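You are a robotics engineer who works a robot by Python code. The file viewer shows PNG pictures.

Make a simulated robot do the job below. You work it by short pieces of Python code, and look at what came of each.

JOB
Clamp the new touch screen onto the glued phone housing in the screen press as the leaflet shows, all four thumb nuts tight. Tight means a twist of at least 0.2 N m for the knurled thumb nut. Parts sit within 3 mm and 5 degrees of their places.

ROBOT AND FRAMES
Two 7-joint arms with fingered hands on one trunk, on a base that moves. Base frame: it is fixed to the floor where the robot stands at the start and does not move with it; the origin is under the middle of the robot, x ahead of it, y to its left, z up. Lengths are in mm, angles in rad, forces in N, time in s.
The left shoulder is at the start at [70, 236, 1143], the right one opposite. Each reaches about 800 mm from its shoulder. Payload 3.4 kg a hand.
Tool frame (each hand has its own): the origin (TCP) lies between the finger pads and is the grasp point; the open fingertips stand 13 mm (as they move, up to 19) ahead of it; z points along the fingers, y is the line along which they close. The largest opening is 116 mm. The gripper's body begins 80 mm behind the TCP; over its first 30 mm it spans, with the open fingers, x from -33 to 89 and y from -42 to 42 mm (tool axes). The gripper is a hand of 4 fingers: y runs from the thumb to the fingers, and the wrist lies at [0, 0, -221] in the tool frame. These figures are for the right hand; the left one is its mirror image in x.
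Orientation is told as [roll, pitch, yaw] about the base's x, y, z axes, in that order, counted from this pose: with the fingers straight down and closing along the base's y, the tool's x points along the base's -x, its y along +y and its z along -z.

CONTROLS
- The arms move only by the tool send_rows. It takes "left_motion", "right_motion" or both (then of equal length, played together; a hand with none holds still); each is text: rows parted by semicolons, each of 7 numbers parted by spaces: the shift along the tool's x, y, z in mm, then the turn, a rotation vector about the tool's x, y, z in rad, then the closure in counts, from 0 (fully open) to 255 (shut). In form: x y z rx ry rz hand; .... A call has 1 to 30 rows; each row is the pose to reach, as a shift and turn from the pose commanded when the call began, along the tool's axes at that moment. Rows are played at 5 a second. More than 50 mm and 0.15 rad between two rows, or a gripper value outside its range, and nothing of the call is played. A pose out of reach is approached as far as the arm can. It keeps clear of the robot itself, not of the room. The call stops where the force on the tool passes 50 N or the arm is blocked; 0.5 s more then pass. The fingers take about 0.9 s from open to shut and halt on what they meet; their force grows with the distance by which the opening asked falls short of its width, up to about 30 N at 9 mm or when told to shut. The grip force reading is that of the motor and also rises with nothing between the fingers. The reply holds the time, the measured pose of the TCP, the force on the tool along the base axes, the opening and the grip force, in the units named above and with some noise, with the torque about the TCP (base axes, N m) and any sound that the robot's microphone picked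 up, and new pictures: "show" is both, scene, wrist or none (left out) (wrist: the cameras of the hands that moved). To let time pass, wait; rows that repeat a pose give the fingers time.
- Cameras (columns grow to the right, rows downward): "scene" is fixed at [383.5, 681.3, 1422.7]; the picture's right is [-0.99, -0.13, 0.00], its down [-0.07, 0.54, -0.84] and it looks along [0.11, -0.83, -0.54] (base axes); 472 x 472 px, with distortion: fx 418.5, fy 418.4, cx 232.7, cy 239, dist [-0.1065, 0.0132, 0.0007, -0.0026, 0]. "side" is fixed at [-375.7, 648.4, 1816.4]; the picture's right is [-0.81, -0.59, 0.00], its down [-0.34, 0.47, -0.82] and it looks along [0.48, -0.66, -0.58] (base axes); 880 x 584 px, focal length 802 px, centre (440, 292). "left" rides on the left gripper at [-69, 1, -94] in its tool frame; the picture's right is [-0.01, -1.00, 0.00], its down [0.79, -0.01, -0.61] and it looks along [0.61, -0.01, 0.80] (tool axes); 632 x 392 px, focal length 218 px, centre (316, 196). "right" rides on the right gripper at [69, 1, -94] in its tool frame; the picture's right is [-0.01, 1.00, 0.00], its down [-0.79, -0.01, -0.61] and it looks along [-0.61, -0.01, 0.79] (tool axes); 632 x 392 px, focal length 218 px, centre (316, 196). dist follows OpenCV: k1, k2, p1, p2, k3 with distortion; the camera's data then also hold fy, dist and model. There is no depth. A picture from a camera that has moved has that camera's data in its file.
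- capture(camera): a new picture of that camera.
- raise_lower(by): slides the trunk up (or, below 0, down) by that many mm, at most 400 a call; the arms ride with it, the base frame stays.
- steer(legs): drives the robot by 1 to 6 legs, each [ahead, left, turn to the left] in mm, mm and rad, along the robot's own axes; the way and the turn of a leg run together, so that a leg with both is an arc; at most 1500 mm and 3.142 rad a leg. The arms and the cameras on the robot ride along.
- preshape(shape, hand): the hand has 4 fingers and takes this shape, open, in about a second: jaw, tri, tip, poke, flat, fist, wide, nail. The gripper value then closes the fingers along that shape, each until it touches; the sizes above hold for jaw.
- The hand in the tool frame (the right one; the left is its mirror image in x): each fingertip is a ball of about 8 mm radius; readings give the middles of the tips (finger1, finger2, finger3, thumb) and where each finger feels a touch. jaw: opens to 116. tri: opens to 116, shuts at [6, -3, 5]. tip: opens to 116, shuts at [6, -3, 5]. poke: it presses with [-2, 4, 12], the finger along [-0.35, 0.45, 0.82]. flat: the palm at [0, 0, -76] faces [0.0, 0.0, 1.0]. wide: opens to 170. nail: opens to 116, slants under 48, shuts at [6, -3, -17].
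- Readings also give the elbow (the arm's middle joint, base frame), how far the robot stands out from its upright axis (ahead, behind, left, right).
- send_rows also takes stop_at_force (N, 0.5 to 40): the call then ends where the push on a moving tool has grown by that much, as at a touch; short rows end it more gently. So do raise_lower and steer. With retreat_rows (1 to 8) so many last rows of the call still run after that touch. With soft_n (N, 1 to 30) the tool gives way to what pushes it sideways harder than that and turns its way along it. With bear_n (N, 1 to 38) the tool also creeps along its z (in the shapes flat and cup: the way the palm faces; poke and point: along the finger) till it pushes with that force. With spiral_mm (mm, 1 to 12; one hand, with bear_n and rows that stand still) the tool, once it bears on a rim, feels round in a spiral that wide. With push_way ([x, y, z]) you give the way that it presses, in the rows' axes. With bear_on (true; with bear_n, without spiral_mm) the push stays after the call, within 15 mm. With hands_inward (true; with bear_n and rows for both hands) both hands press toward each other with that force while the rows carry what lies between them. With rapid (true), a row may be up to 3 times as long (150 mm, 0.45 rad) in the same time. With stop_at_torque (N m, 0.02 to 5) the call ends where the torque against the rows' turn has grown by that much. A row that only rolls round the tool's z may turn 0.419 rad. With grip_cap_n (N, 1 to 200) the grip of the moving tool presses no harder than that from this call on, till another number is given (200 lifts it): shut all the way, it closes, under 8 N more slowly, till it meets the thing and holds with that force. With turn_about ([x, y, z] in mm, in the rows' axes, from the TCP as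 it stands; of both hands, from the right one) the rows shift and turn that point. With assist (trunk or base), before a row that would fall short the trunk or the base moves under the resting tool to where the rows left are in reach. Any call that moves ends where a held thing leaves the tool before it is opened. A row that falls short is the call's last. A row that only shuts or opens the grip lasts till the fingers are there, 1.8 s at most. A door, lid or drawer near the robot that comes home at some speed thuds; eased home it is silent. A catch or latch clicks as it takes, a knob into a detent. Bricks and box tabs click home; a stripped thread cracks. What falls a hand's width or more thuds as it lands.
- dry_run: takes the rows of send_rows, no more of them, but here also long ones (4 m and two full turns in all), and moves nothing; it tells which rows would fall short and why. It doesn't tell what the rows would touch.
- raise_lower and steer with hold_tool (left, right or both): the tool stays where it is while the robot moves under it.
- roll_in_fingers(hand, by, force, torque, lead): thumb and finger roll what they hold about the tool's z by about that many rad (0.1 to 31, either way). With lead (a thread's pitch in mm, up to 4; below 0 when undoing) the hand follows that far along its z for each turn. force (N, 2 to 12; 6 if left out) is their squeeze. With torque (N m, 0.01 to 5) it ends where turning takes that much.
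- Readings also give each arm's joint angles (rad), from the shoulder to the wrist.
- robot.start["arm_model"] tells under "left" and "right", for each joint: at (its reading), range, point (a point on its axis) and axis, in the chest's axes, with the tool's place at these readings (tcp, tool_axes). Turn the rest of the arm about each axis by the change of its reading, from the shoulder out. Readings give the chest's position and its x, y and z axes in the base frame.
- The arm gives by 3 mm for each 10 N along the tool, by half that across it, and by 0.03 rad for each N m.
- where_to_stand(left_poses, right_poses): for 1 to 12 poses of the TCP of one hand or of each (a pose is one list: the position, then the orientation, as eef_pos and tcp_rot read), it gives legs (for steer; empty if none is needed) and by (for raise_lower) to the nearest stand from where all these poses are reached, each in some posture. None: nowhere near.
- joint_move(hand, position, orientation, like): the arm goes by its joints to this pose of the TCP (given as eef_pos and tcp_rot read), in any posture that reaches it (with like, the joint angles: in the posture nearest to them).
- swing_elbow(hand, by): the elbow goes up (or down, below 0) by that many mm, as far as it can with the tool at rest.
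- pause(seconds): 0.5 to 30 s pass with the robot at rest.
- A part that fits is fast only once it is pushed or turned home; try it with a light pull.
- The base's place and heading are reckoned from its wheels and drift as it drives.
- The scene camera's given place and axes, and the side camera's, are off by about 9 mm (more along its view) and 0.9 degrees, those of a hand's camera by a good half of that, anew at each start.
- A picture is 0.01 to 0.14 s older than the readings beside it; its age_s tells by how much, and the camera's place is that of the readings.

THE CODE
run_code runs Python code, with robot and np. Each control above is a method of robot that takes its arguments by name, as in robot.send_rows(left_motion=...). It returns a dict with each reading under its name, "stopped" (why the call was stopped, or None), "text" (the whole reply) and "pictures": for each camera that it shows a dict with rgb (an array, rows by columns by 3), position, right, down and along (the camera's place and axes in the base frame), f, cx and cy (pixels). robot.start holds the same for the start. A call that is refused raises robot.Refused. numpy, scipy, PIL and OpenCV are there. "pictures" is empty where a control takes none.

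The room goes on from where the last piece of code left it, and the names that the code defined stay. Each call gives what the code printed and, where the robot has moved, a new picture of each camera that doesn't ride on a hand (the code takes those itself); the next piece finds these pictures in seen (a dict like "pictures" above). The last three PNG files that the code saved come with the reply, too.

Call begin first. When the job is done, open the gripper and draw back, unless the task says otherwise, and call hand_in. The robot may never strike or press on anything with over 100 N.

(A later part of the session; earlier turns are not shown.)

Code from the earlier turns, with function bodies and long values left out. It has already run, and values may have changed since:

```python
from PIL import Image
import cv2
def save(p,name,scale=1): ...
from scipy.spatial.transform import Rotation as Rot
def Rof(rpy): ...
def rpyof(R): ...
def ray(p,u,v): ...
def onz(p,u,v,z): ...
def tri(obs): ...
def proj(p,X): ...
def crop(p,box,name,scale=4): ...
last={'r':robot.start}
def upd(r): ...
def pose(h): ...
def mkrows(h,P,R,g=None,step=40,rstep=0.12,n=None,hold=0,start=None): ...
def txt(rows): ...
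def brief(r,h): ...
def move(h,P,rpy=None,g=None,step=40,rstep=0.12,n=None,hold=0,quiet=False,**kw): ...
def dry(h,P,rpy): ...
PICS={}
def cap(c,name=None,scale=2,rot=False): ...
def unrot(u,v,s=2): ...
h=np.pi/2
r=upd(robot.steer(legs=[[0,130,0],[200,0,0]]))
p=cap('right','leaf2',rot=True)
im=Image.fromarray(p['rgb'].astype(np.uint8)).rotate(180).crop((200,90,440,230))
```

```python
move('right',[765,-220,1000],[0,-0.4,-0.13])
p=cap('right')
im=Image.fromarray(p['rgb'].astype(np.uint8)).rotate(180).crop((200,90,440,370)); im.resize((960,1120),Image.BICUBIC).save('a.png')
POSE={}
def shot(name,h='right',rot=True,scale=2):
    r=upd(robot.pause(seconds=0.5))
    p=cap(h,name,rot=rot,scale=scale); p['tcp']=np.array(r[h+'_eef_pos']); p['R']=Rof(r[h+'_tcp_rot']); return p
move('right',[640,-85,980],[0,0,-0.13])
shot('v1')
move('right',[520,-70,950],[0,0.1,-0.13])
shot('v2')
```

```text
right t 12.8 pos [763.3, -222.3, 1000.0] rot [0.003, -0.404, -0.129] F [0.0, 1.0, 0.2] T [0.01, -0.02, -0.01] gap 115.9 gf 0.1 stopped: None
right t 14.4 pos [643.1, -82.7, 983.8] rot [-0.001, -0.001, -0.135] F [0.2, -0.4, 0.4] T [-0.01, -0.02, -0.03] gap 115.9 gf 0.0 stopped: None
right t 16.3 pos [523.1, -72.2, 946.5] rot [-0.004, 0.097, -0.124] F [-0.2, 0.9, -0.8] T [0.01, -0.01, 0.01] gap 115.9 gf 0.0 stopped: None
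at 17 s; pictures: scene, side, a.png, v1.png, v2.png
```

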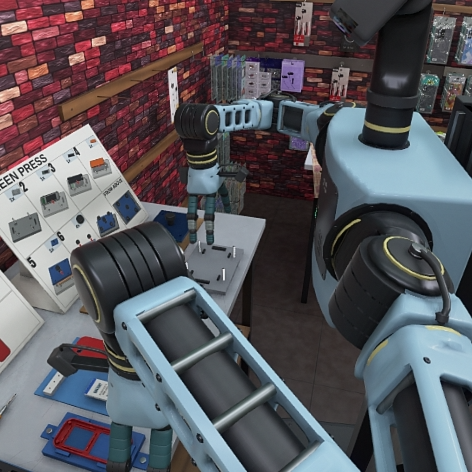

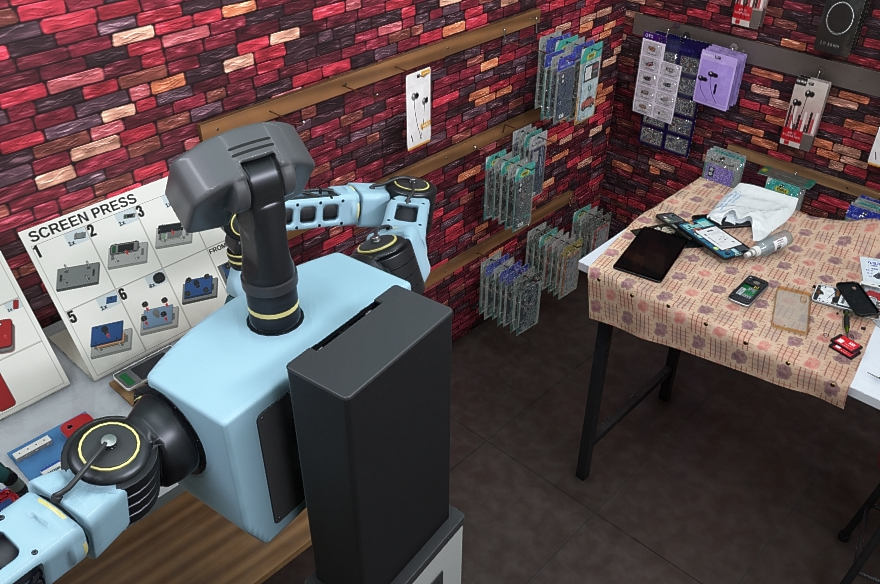

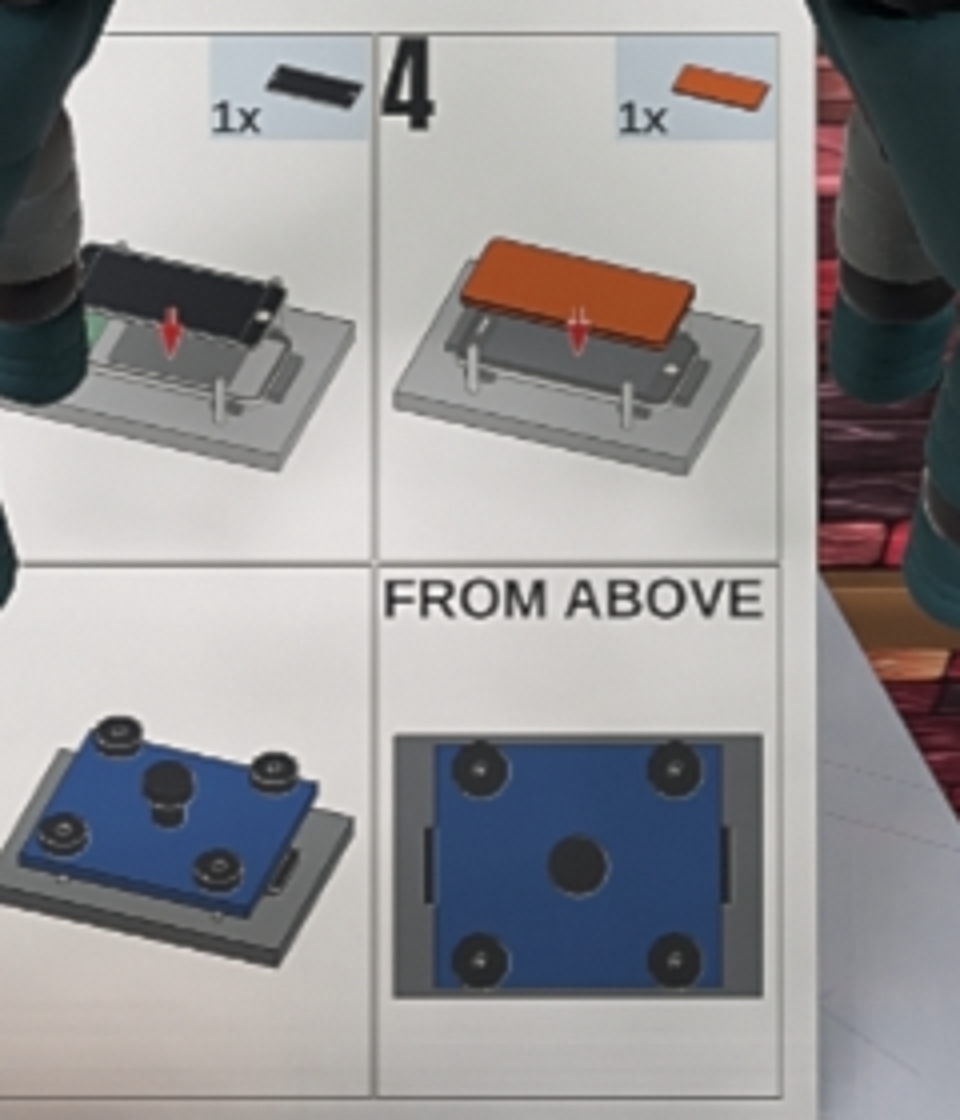

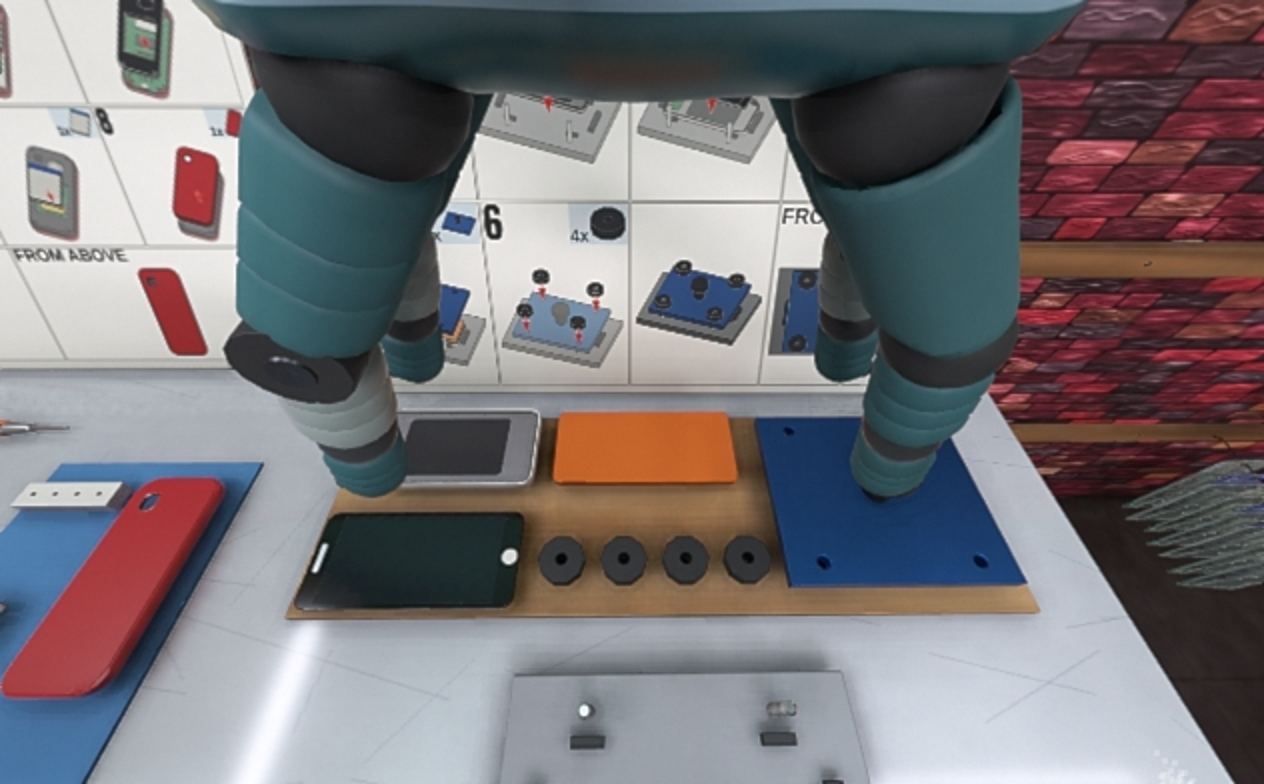

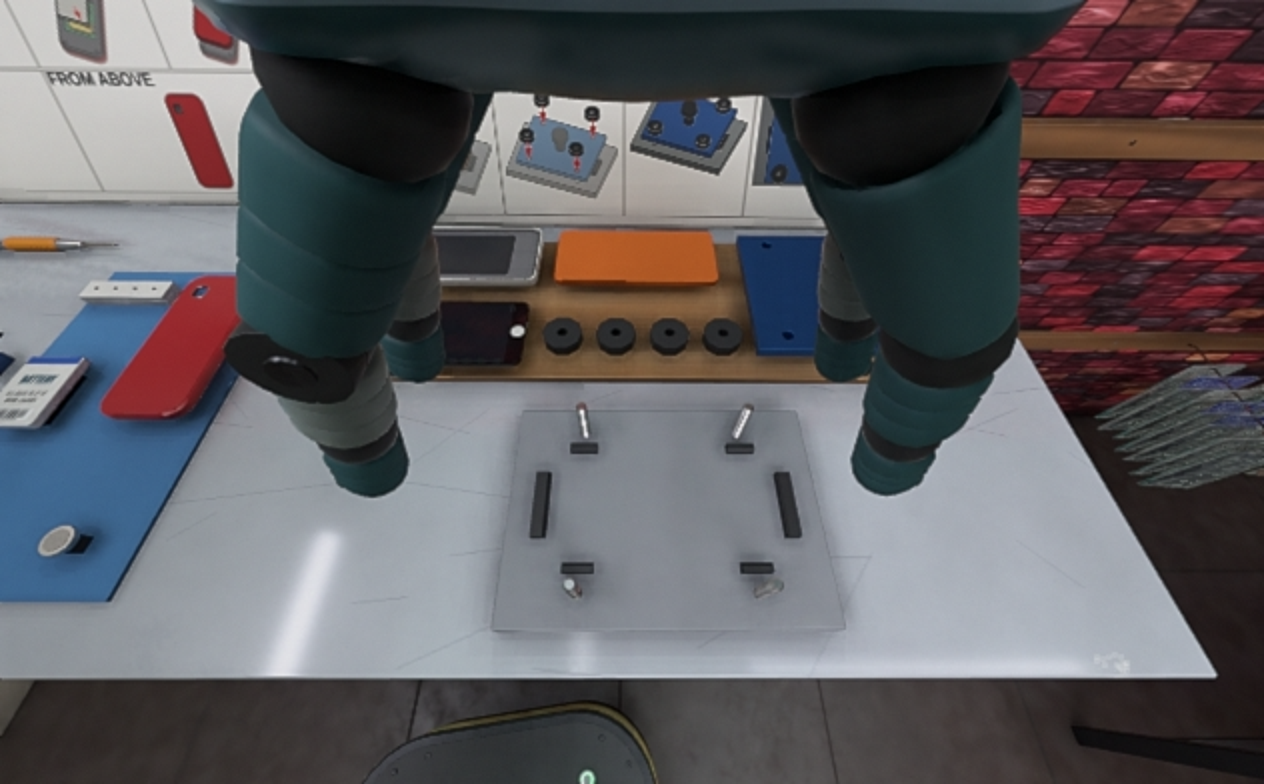

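```python
Y0=-0.13
move('right',[590,-120,940],[0,0,Y0+np.pi/2],rstep=0.14)
shot('v3')
move('right',[670,-20,920],[0,0,Y0+np.pi/2])
shot('v4')
move('right',[660,-190,940],[0,0,Y0+np.pi/2])
shot('v5')
print(last['r']['right_joint angles'])
```

```text
right t 20.0 pos [587.3, -119.6, 939.9] rot [0.002, 0.0, 1.437] F [0.2, 1.0, -0.5] T [0.01, -0.01, 0.03] gap 115.9 gf 0.1 stopped: None
right t 21.8 pos [666.8, -17.8, 922.0] rot [0.003, 0.001, 1.438] F [1.2, 0.0, 0.0] T [0.01, 0.02, -0.01] gap 115.9 gf 0.1 stopped: None
right t 23.9 pos [661.1, -192.8, 936.7] rot [0.001, 0.0, 1.445] F [-0.3, -0.1, -0.2] T [0.01, 0.0, 0.01] gap 115.9 gf 0.1 stopped: None
[1.272, 1.129, -1.168, 1.778, 1.471, -1.724, -2.4]
at 24 s; pictures: scene, side, v3.png, v4.png, v5.png
```

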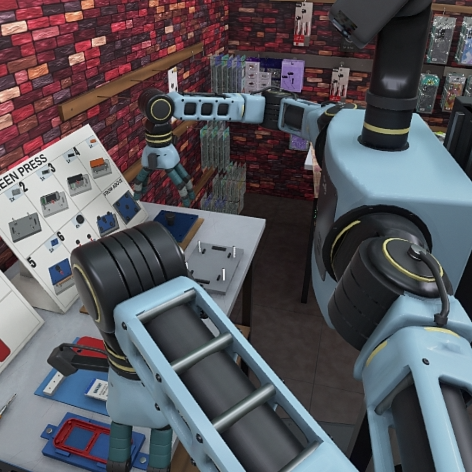

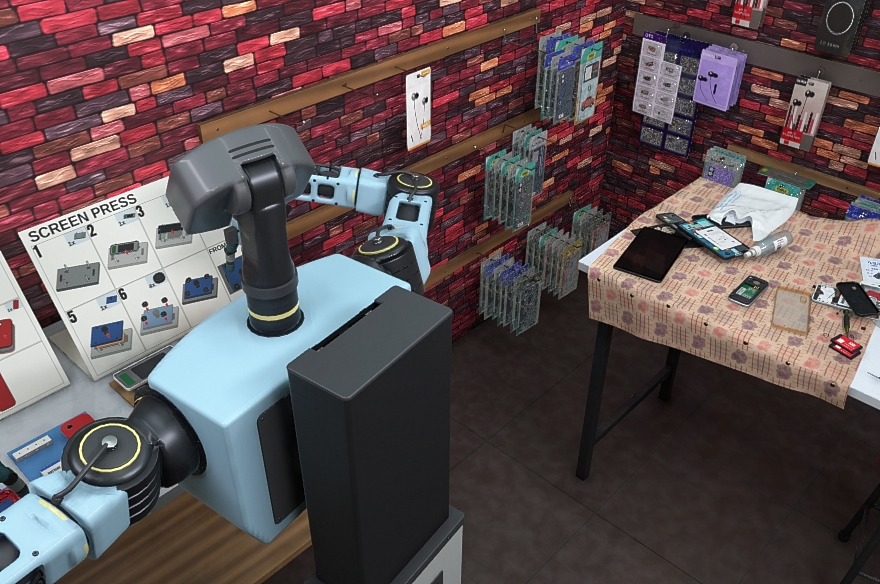

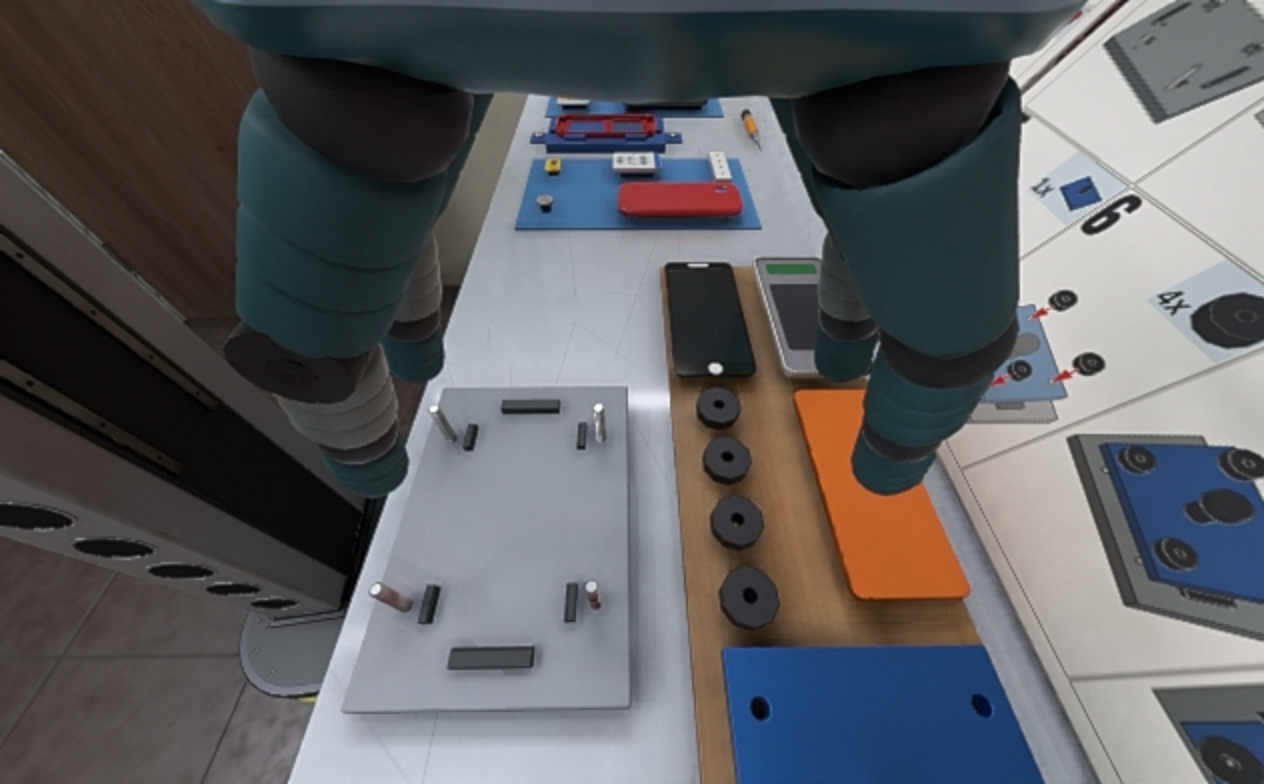

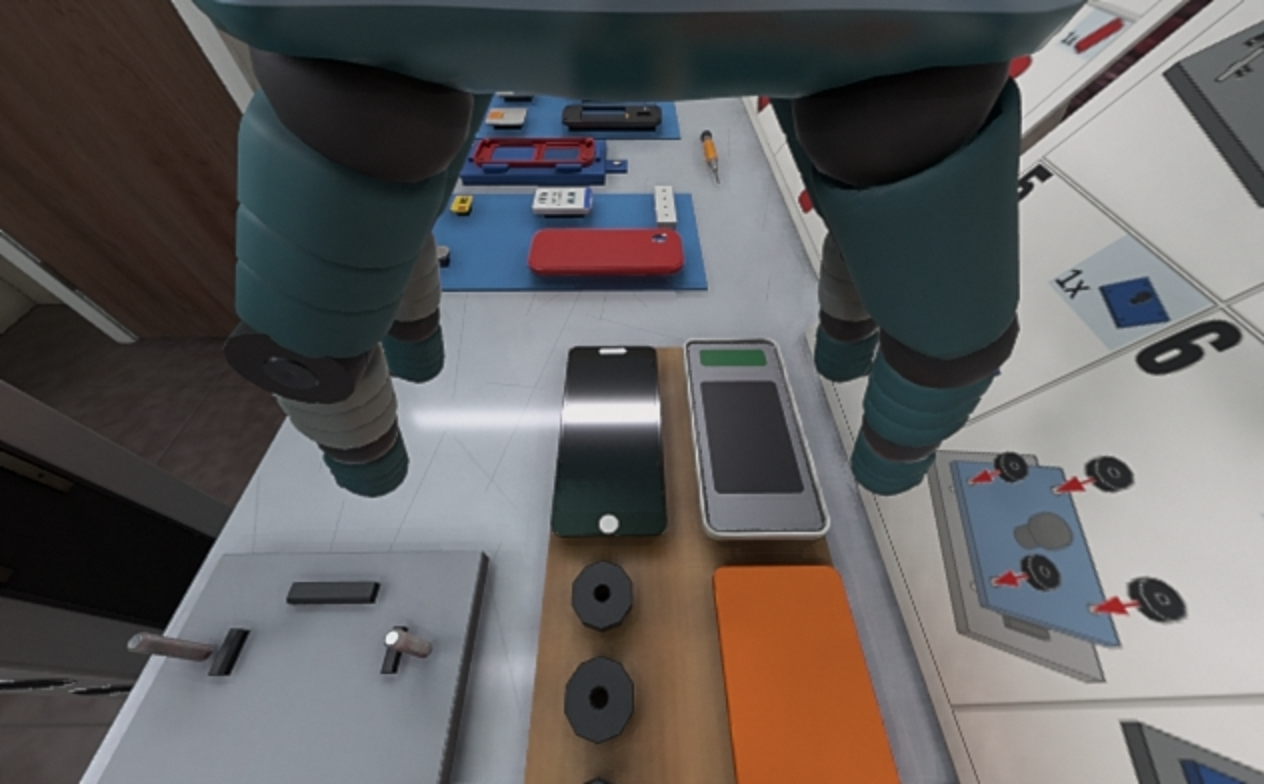

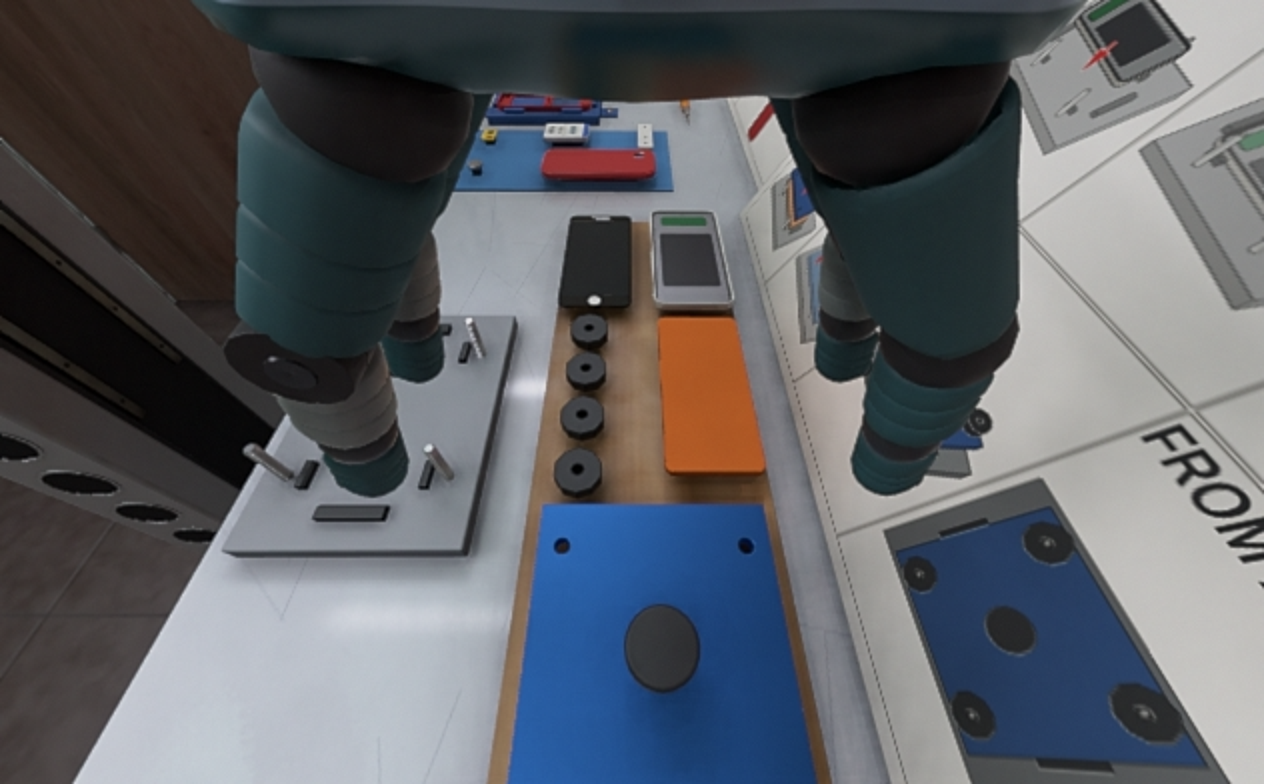

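```python
move('right',[620,-100,960],[0,0,Y0],rstep=0.14)
move('right',[590,-50,940],[0,0,Y0-np.pi/2],rstep=0.14)
shot('v6')
move('right',[690,40,920],[0,0,Y0-np.pi/2])
shot('v7')
move('right',[660,-170,930],[0,0,Y0-np.pi/2])
shot('v8')
print(last['r']['right_joint angles'])
```

```text
right t 27.4 pos [622.5, -99.2, 962.0] rot [0.004, -0.002, -0.132] F [0.1, 0.4, -0.1] T [-0.02, 0.0, -0.01] gap 115.9 gf 0.1 stopped: None
right t 30.4 pos [591.1, -48.8, 940.0] rot [0.002, -0.006, -1.701] F [-0.2, 0.3, -0.5] T [0.01, 0.0, -0.01] gap 115.9 gf 0.0 stopped: None
right t 32.2 pos [686.7, 40.2, 920.4] rot [-0.005, 0.0, -1.7] F [-0.4, 0.0, 0.1] T [0.03, -0.03, 0.02] gap 115.9 gf 0.1 stopped: None
right t 34.5 pos [661.8, -171.6, 929.1] rot [-0.001, 0.004, -1.698] F [0.1, -0.5, 0.5] T [-0.03, 0.04, 0.01] gap 115.9 gf 0.1 stopped: None
[1.213, 1.087, -1.129, 1.801, 1.44, -1.723, 0.796]
at 35 s; pictures: scene, side, v6.png, v7.png, v8.png
```

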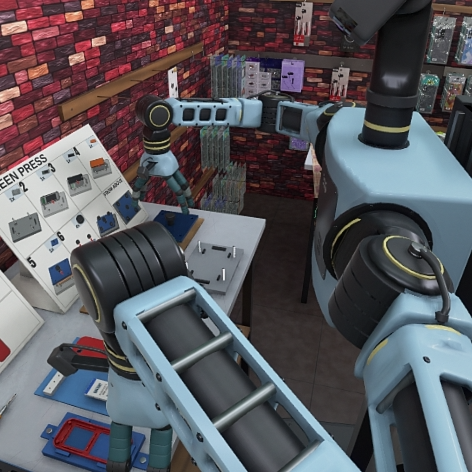

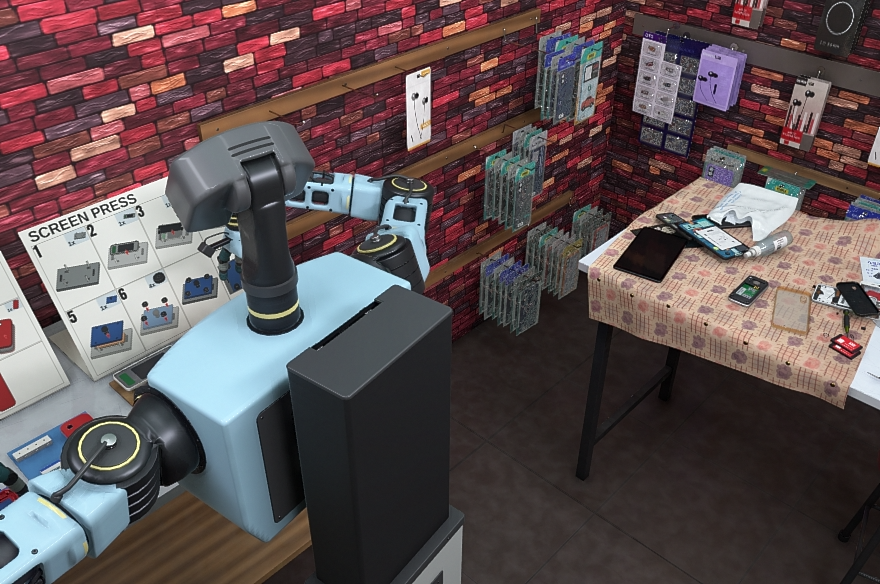

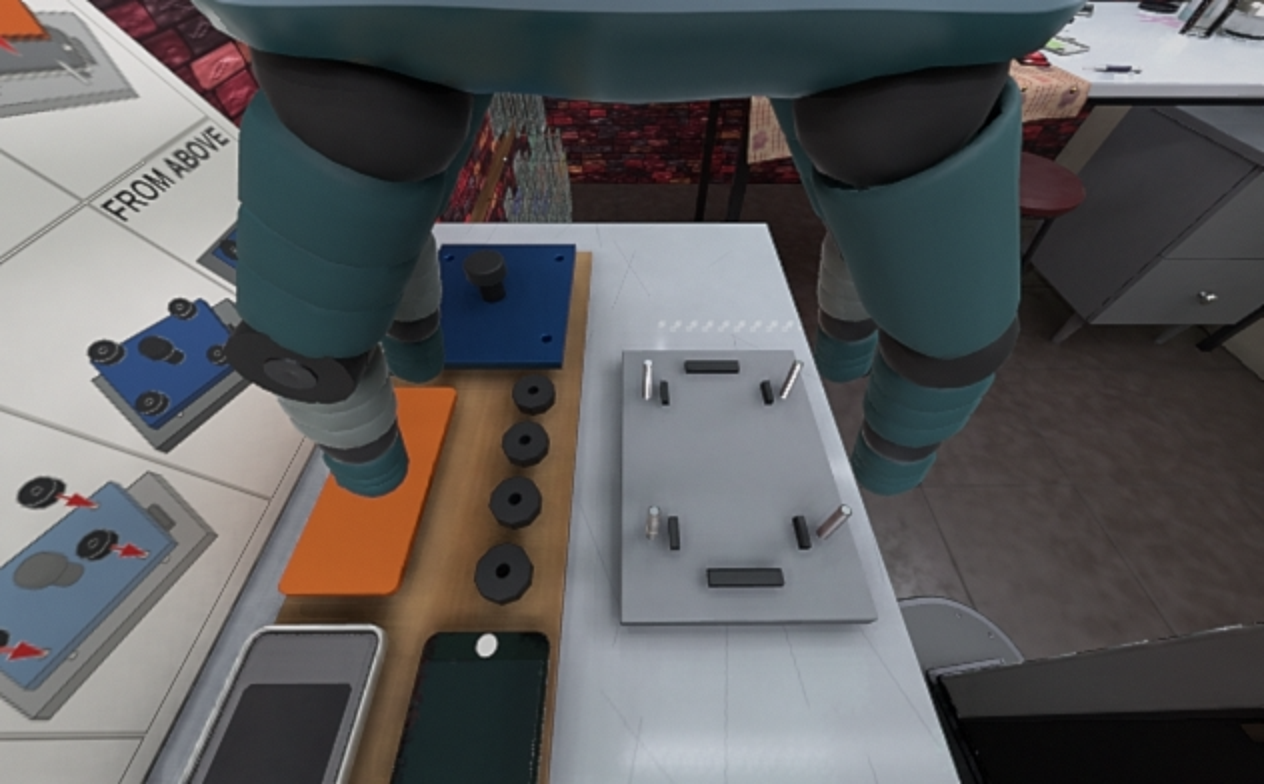

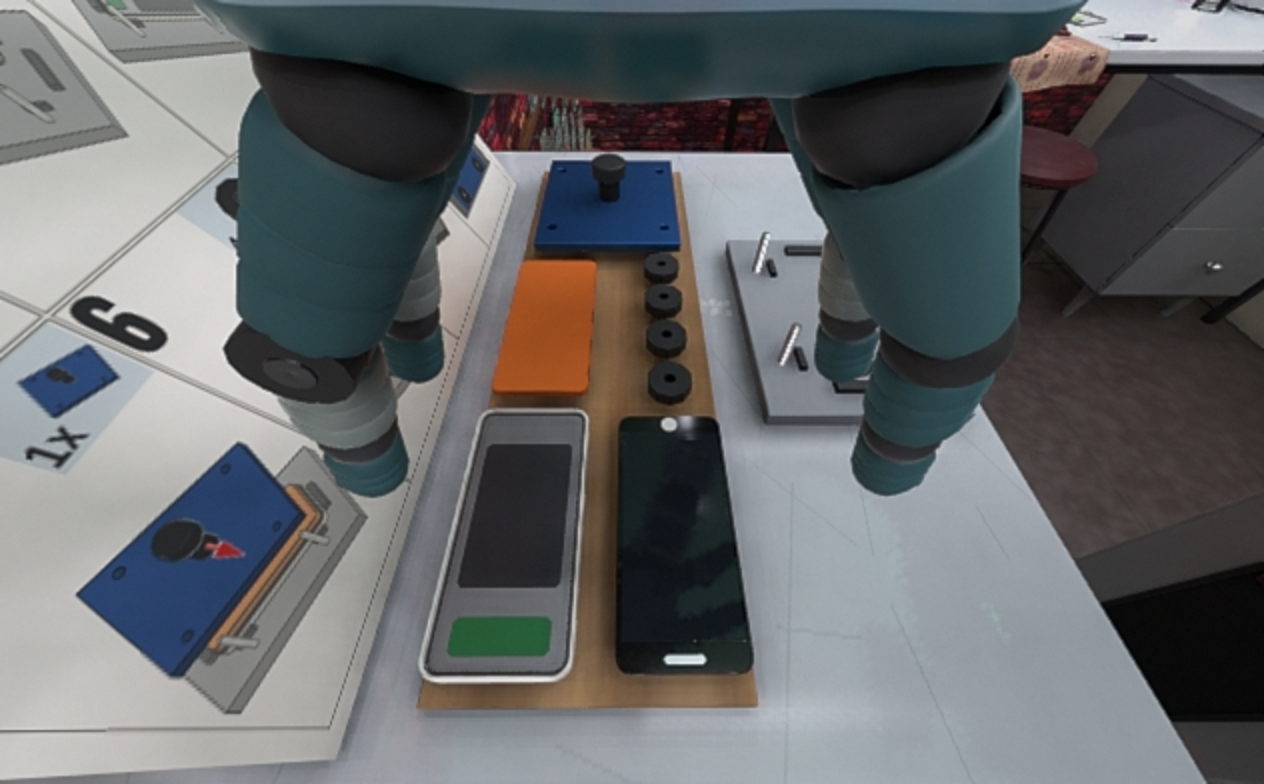

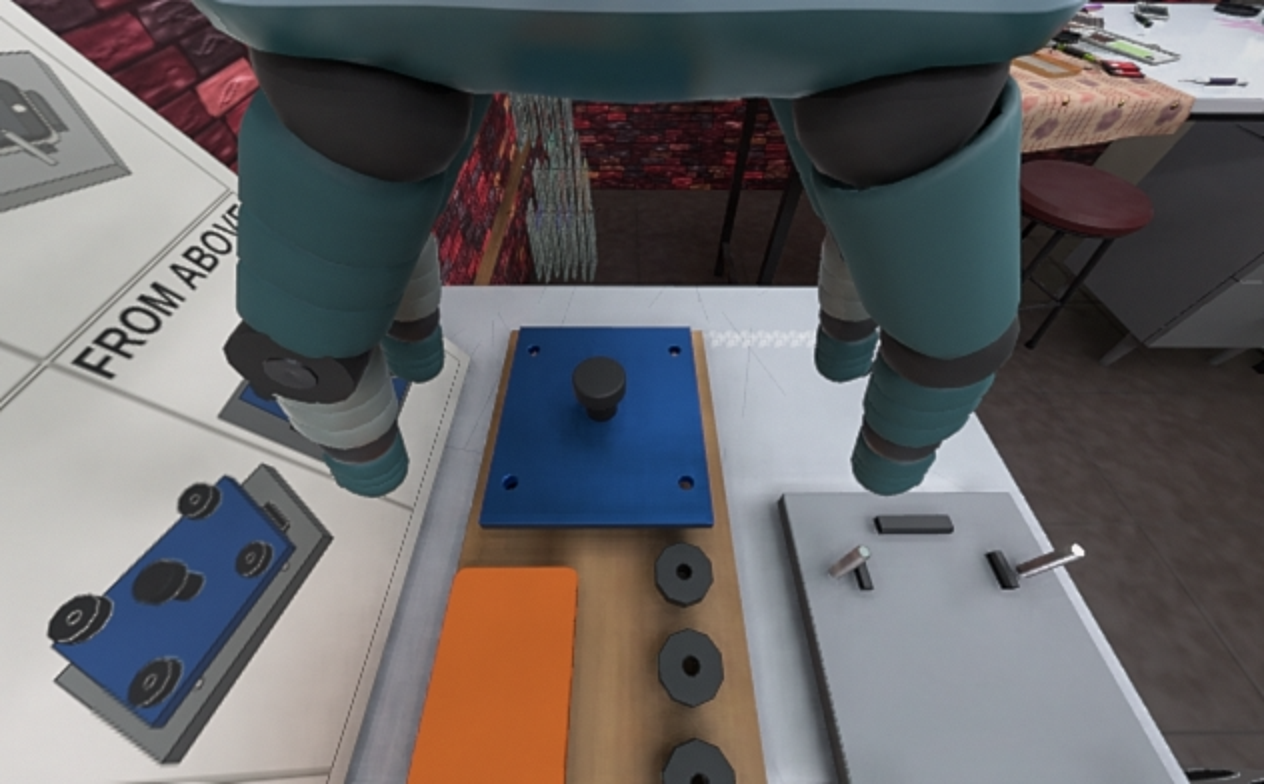

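```python
from scipy.optimize import least_squares
OBS={
'v1':dict(n1=(561,558),n2=(623,558),n3=(685,557),n4=(747,557),hb=(509,556),pFL=(514,675),pFR=(842,671),sFL=(586,710),hNL=(824,562),hNR=(981,561),hFL=(789,431),bNL=(789,585),bNR=(1026,582),tNL=(286,618)),
'v2':dict(n1=(562,332),n2=(616,332),n3=(669,332),n4=(723,332),hb=(517,330),pFL=(523,411),pFR=(797,411),pNL=(492,629),pNR=(845,628),sNL=(569,584),hNL=(788,335),hFL=(767,245)),
'v3':dict(n1=(718,405),n2=(727,457),n3=(737,519),n4=(749,595),hb=(715,369),pFL=(627,387),pNL=(441,388),pNR=(342,711),pFR=(630,707),sNL=(434,409),sFL=(599,408),sNR=(376,590),sFR=(591,586),hNL=(760,708),hFL=(981,705),bNL=(723,647),bFL=(985,645)),
'v4':dict(n1=(602,593),n2=(599,697),hb=(609,523),pFL=(483,551),pNL=(223,553),sFL=(392,638),sNL=(134,642)),
'v5':dict(n1=(589,327),n2=(586,368),n3=(582,414),n4=(578,469),hb=(594,300),pFL=(514,316),pFR=(466,552),pNR=(222,551),sNR=(249,449),sFR=(430,449),sFL=(470,321),hNL=(562,545),hFL=(746,545),bNL=(542,504),bFL=(764,504)),
'v6':dict(n1=(503,571),n2=(515,499),n3=(525,440),n4=(533,391),hb=(486,645),pFR=(623,351),pNR=(793,350),pFL=(622,622),pNL=(876,620),sFR=(647,363),sNR=(799,364),sFL=(653,511),sNL=(845,510),hNL=(546,339),hNR=(559,258)),
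'v7':dict(n1=(670,379),n2=(666,334),n3=(663,296),n4=(661,264),hb=(669,424),hFL=(552,227),hNL=(663,228),hFR=(562,171),hNR=(660,171),tNL=(758,706)),
'v8':dict(n4=(684,571),n3=(691,665),hFL=(511,482),hNL=(686,482),hFR=(534,350),hNR=(675,350),pFR=(785,493),pNR=(1010,492),sFR=(864,552),sNR=(1077,550),bFL=(481,525),bNL=(713,524))}
def unrot(u,v,s=2): return (632-u/s, 392-v/s)
def corr(p,c):
    A=np.array([p['right'],p['down'],p['along']]).T
    U,_,Vt=np.linalg.svd(A);A=U@Vt
    A2=A@Rot.from_rotvec(c[3:6]).as_matrix()
    q=dict(p);q['position']=p['position']+A@c[:3];q['right'],q['down'],q['along']=A2.T
    if len(c)>6: q['f']=p['f']*(1+c[6])
    return q
def BA(OBS,usef=False,pv=True):
    names=sorted({k for v in OBS for k in OBS[v]}); views=list(OBS)
    X0=[tri([(PICS[v],*unrot(*OBS[v][k])) for v in views if k in OBS[v]])[0] for k in names]
    nv=len(views)
    def res(x):
        c=x[:7].copy(); 
        if not usef: c[6]=0
        d=x[7:7+6*nv].reshape(nv,6); X=x[7+6*nv:].reshape(-1,3); out=[]
        for i,v in enumerate(views):
            q=corr(corr(PICS[v],c),d[i])
            for k in OBS[v]: out+=list((proj(q,X[names.index(k)])-unrot(*OBS[v][k]))/0.4)
        out+=list(c[:3]/5)+list(c[3:6]/0.01)+[x[6]/0.01]
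        out+=list((d[:,:3]/0.4).ravel())+list((d[:,3:]/0.002).ravel())
        return np.array(out)
    s=least_squares(res,np.r_[np.zeros(7+6*nv),np.ravel(X0)])
    x=s.x; n=2*sum(len(OBS[v]) for v in views)
    print('c',x[:7].round(4),'rms px',np.sqrt(np.mean(s.fun[:n]**2))*0.4)
    print(x[7:7+6*nv].reshape(nv,6).round(4))
    return x[:7],dict(zip(names,x[7+6*nv:].reshape(-1,3))),dict(zip(views,x[7:7+6*nv].reshape(nv,6)))
np.set_printoptions(suppress=True,linewidth=150)
CAL,PT,DV=BA(OBS)
for k in PT: print(k,PT[k].round(1))
c2,PT2,_=BA(OBS,True)
print(PT2['pFL'],PT2['hb'])
```

```text
c [-0.1509 -1.5654 -0.9863  0.0034 -0.003  -0.0052 -0.    ] rms px 0.30555462773643877
[[-0.383   0.138  -0.2633 -0.0001 -0.002  -0.0018]
 [ 0.0934  0.0737 -0.087  -0.0002  0.0004 -0.0002]
 [ 0.0048 -0.1328  1.0152 -0.0016  0.0005  0.0013]
 [-0.0193 -0.1453  0.3691  0.0001 -0.0006 -0.0013]
 [ 0.1509 -0.3418 -0.3044  0.0026  0.0001  0.0021]
 [ 0.0456  0.3409 -0.1805  0.0004  0.0004 -0.0023]
 [-0.1769  0.1172 -0.0625 -0.0021 -0.0012  0.0007]
 [ 0.2837 -0.06   -0.4928  0.0011  0.0024  0.0013]]
bFL [ 731.1 -183.7  821.8]
bNL [ 620.6 -168.7  820.5]
bNR [  950.6 -2871.2 -2063.8]
hFL [ 716.5 -202.8  822.1]
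hFR [ 705.2 -292.1  821.3]
hNL [ 629.5 -191.4  821.7]
hNR [ 617.6 -280.3  822.2]
hb [658.8 -13.3 817.1]
n1 [652.7 -43.2 818.6]
n2 [648.1 -79.  818.6]
n3 [ 643.5 -114.6  818.8]
n4 [ 638.9 -150.2  818.7]
pFL [599.6 -15.8 810.4]
pFR [ 578.6 -183.8  810.4]
pNL [482.   -0.8 811. ]
pNR [ 460.7 -168.2  811.4]
sFL [579.8 -53.4 843.3]
sFR [ 568.4 -142.2  843. ]
sNL [492.4 -42.1 843.6]
sNR [ 480.4 -131.1  842.5]
tNL [645.7 113.5 802.6]
c [-0.1497 -1.3496 -0.65    0.0038 -0.003  -0.0052 -0.0027] rms px 0.3053768853580509
[[-0.3775  0.1402 -0.2198 -0.0003 -0.0019 -0.0018]
 [ 0.0975  0.0507 -0.0695 -0.      0.0004 -0.0002]
 [ 0.0239 -0.1229  0.9932 -0.0016  0.0005  0.0014]
 [-0.0312 -0.132   0.3278  0.     -0.0006 -0.0014]
 [ 0.1474 -0.3418 -0.2932  0.0026  0.      0.0022]
 [ 0.0329  0.3369 -0.1644  0.0004  0.0003 -0.0024]
 [-0.1802  0.1083 -0.0677 -0.0019 -0.0012  0.0006]
 [ 0.2862 -0.0482 -0.5106  0.001   0.0024  0.0014]]
[599.61369252 -15.73474691 810.58079957] [658.76703435 -13.27471689 817.24864308]
at 35 s; pictures: none, as the robot has not moved
```

```python
Y0=-0.128
C0=np.array([530.2,-92.2,0]); EX=np.array([np.cos(Y0),np.sin(Y0),0]); EY=np.array([-np.sin(Y0),np.cos(Y0),0]); EZ=np.array([0,0,1.])
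def W(a,b,z): return C0+a*EX+b*EY+z*EZ
def L(X): X=np.array(X,float)-C0; return np.array([X@EX,X@EY,X[2]])
def cam(name):
    q=corr(PICS[name],CAL)
    if name in DV: q=corr(q,DV[name])
    return q
for k in PT: print(k,L(PT[k]).round(1))
from PIL import ImageDraw
def ortho(q,z,a0,a1,b0,b1,s=5,grid=10):
    # picture: up=+a (far), left=+b
    aa=a1-(np.arange(int((a1-a0)*s))+.5)/s; bb=b1-(np.arange(int((b1-b0)*s))+.5)/s
    A,B=np.meshgrid(aa,bb,indexing='ij')
    X=C0+A[...,None]*EX+B[...,None]*EY+z*EZ-q['position']
    zz=X@q['along']; u=q['cx']+q['f']*(X@q['right'])/zz-.5; v=q['cy']+q['f']*(X@q['down'])/zz-.5
    im=Image.fromarray(cv2.remap(q['rgb'].astype(np.uint8),u.astype(np.float32),v.astype(np.float32),cv2.INTER_CUBIC))
    if grid:
        d=ImageDraw.Draw(im)
        for a in np.arange(np.ceil(a0/grid)*grid,a1,grid):
            d.text((0,(a1-a)*s-5),str(int(a)),fill=(255,255,0))
            for b in np.arange(np.ceil(b0/grid)*grid,b1,grid):
                x,y=(b1-b)*s,(a1-a)*s; d.line([x-2,y,x+2,y],fill=(255,0,255)); d.line([x,y-2,x,y+2],fill=(255,0,255))
        for b in np.arange(np.ceil(b0/grid)*grid,b1,grid): d.text(((b1-b)*s-8,0),str(int(b)),fill=(255,255,0))
    return im
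def stack(ims,name,horiz=False):
    a=[np.array(i) for i in ims]; Image.fromarray(np.concatenate(a,1 if horiz else 0)).save(name)
stack([ortho(cam(v),817,75,235,70,230,4) for v in ('v4','v7')],'a.png',True)
def cropr(name,box,s=6):
    im=Image.fromarray(PICS[name]['rgb'].astype(np.uint8)).rotate(180).crop([int(x/2) for x in box]); return im.resize((im.width*s,im.height*s),Image.BICUBIC)
cropr('v2',(430,210,830,400),7).save('b.png')
cropr('v5',(520,190,800,520),7).save('c.png')
```

```text
bFL [210.9 -65.1 821.8]
bNL [ 99.5 -64.4 820.5]
bNR [  771.7 -2702.6 -2063.8]
hFL [198.9 -85.9 822.1]
hFR [ 199.1 -175.9  821.3]
hNL [111.1 -85.7 821.7]
hNR [ 110.7 -175.4  822.2]
hb [117.4  94.7 817.1]
n1 [115.2  64.2 818.6]
n2 [115.2  28.1 818.6]
n3 [115.3  -7.7 818.8]
n4 [115.2 -43.6 818.7]
pFL [ 59.1  84.7 810.4]
pFR [ 59.7 -84.7 810.4]
pNL [-59.5  84.5 811. ]
pNR [-59.2 -84.3 811.4]
sFL [ 44.2  44.8 843.3]
sFR [ 44.2 -44.7 843. ]
sNL [-43.9  44.8 843.6]
sNR [-44.4 -44.9 842.5]
tNL [ 88.3 218.7 802.6]
at 35 s; pictures: a.png, b.png, c.png
```

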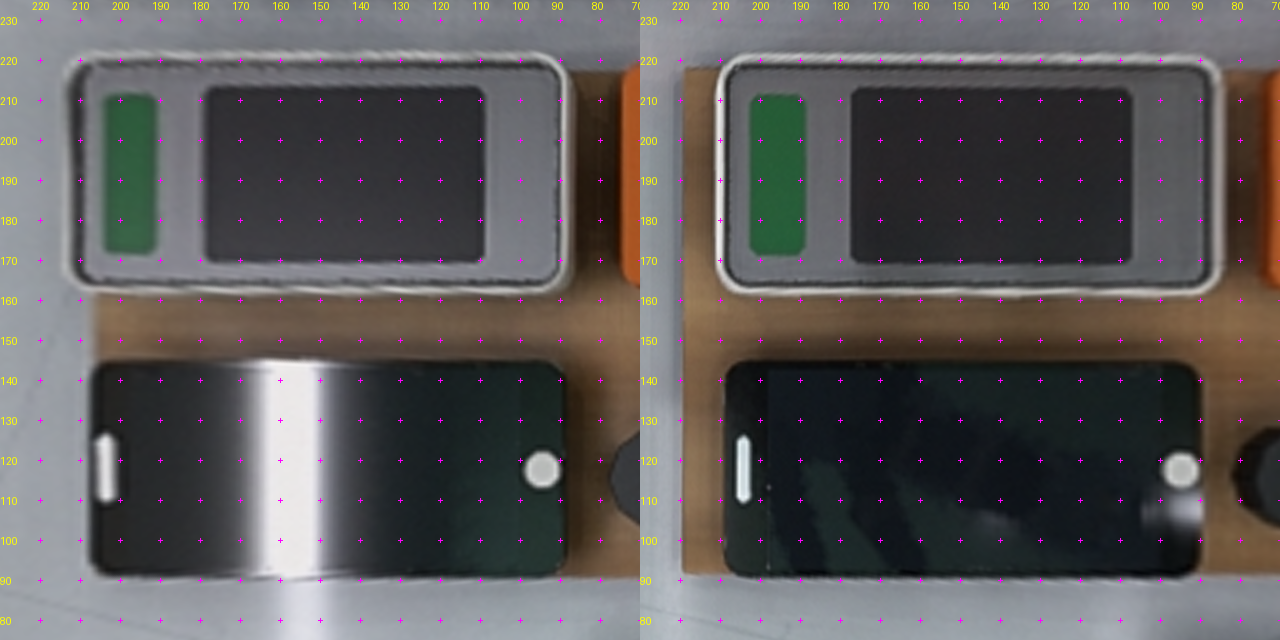

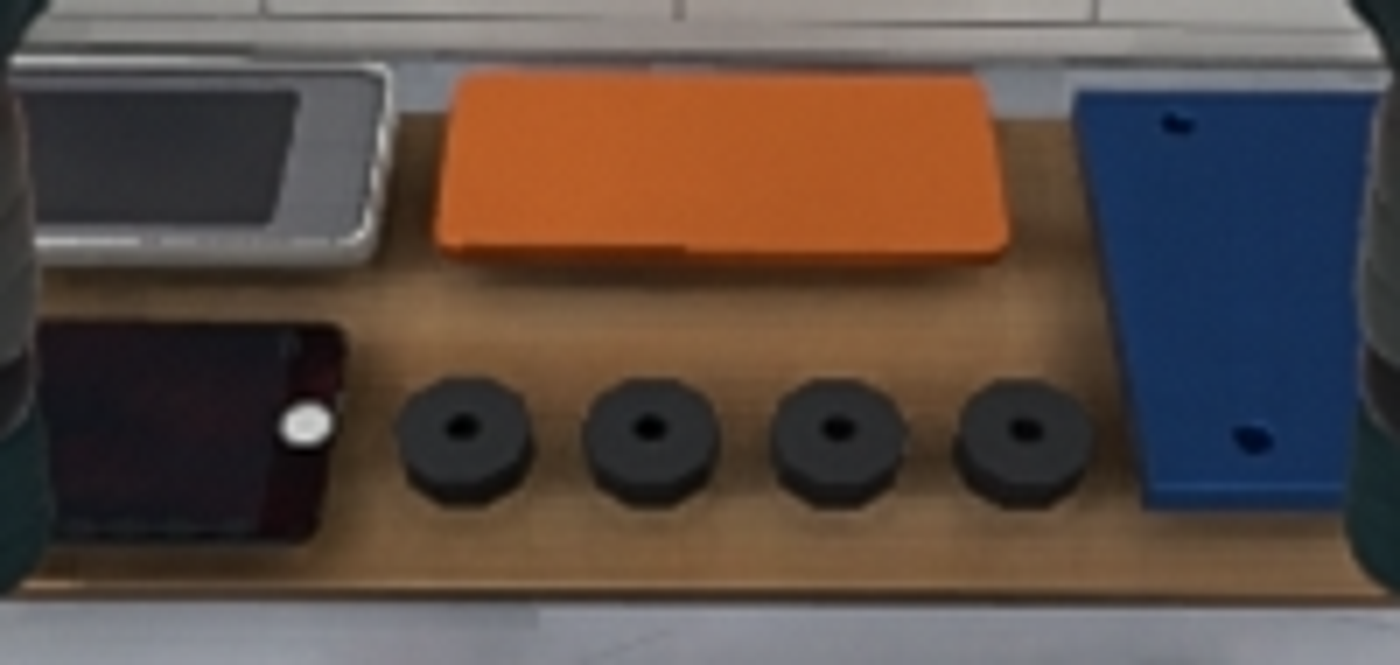

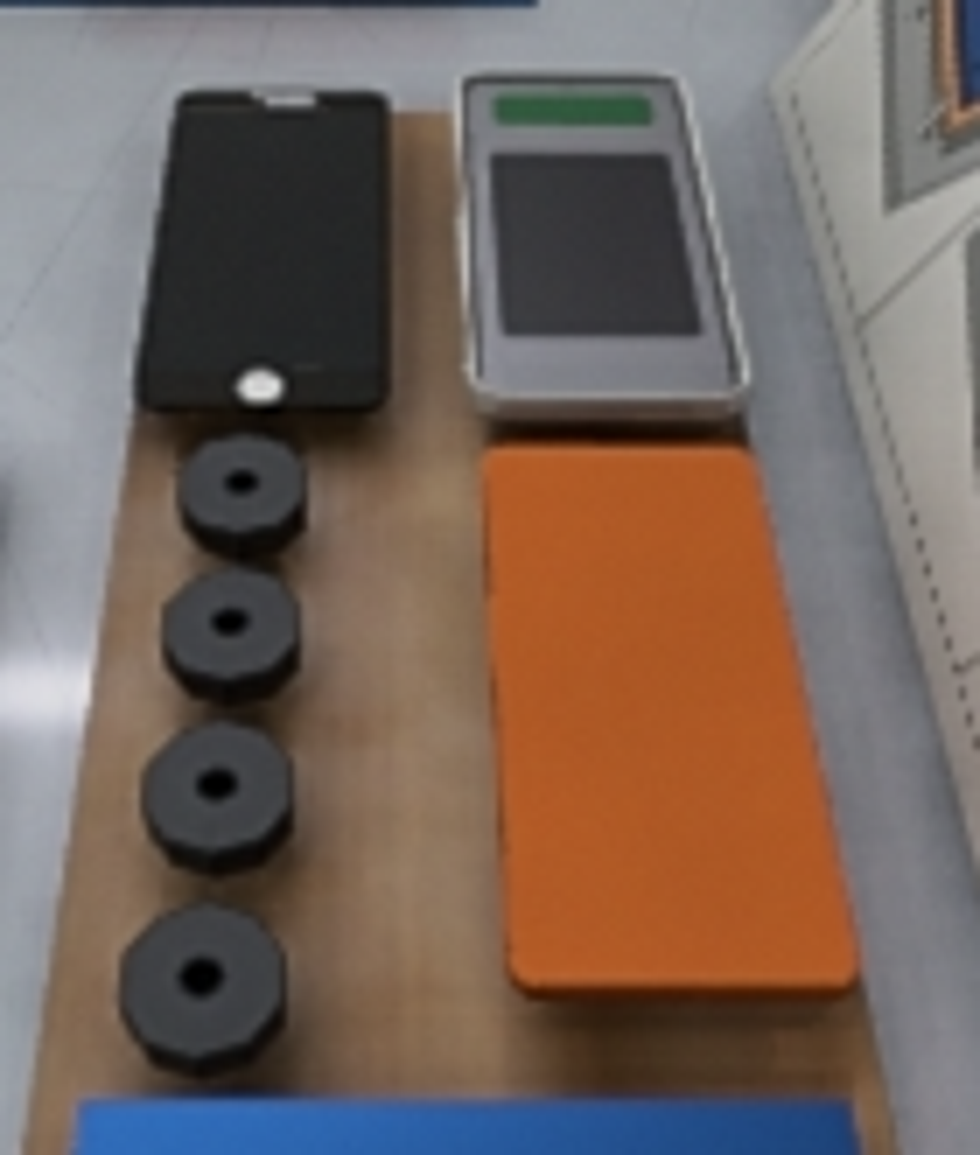

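```python
move('right',W(60,40,950),[0,0,Y0],rstep=0.14)
dry('right',W(50,100,860),[0,-0.65,Y0])
```

```text
right t 37.9 pos [596.7, -60.1, 950.6] rot [-0.003, -0.006, -0.137] F [-0.7, 0.5, 0.2] T [-0.01, -0.01, 0.04] gap 115.9 gf 0.2 stopped: None
every row is in reach
right fingertips at the last pose, as now bent (base frame): [[587.0, 68.0, 844.0], [617.0, 65.0, 867.0], [601.0, -66.0, 867.0], [571.0, -62.0, 844.0]]
at 38 s; pictures: scene, side
```

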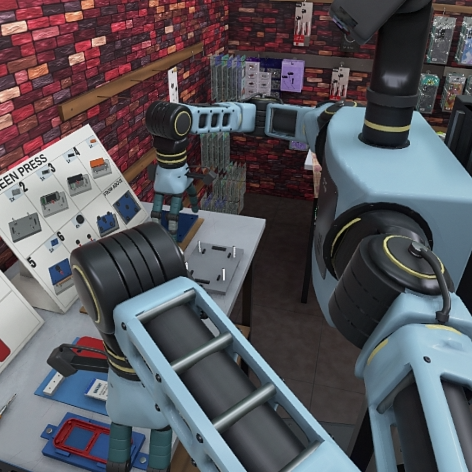

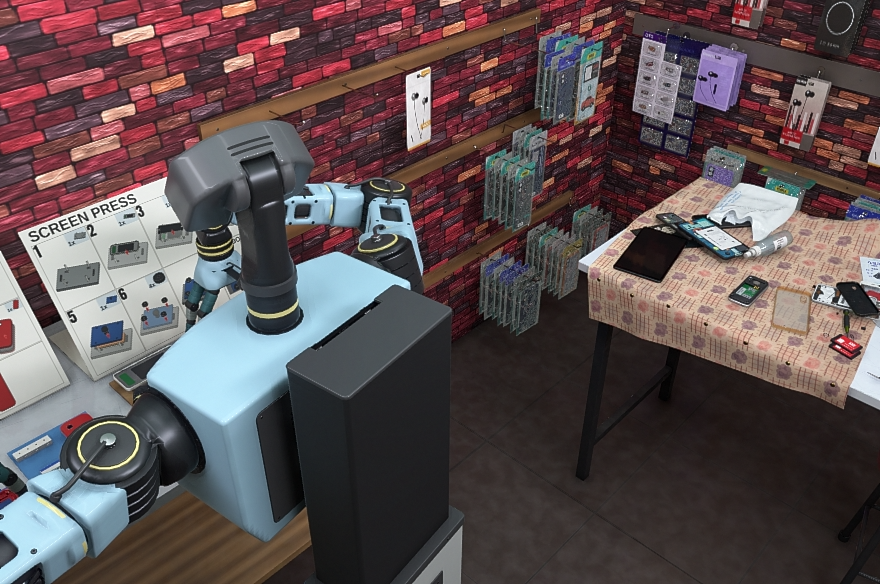

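```python
move('right',W(45,140,920),[0,-0.7,Y0])
move('right',W(45,140,850),[0,-0.7,Y0],step=25)
shot('v9')
cropr('v9',(400,440,1100,720),4).save('b.png')
```

```text
right t 39.7 pos [591.2, 41.7, 921.5] rot [0.001, -0.692, -0.129] F [0.4, -0.2, -1.3] T [0.01, -0.03, -0.02] gap 115.9 gf 0.1 stopped: None
right t 40.9 pos [591.1, 41.3, 846.7] rot [-0.001, -0.702, -0.124] F [-0.6, 0.1, 0.5] T [0.01, -0.02, 0.04] gap 115.9 gf 0.0 stopped: None
at 41 s; pictures: scene, side, v9.png, b.png
```

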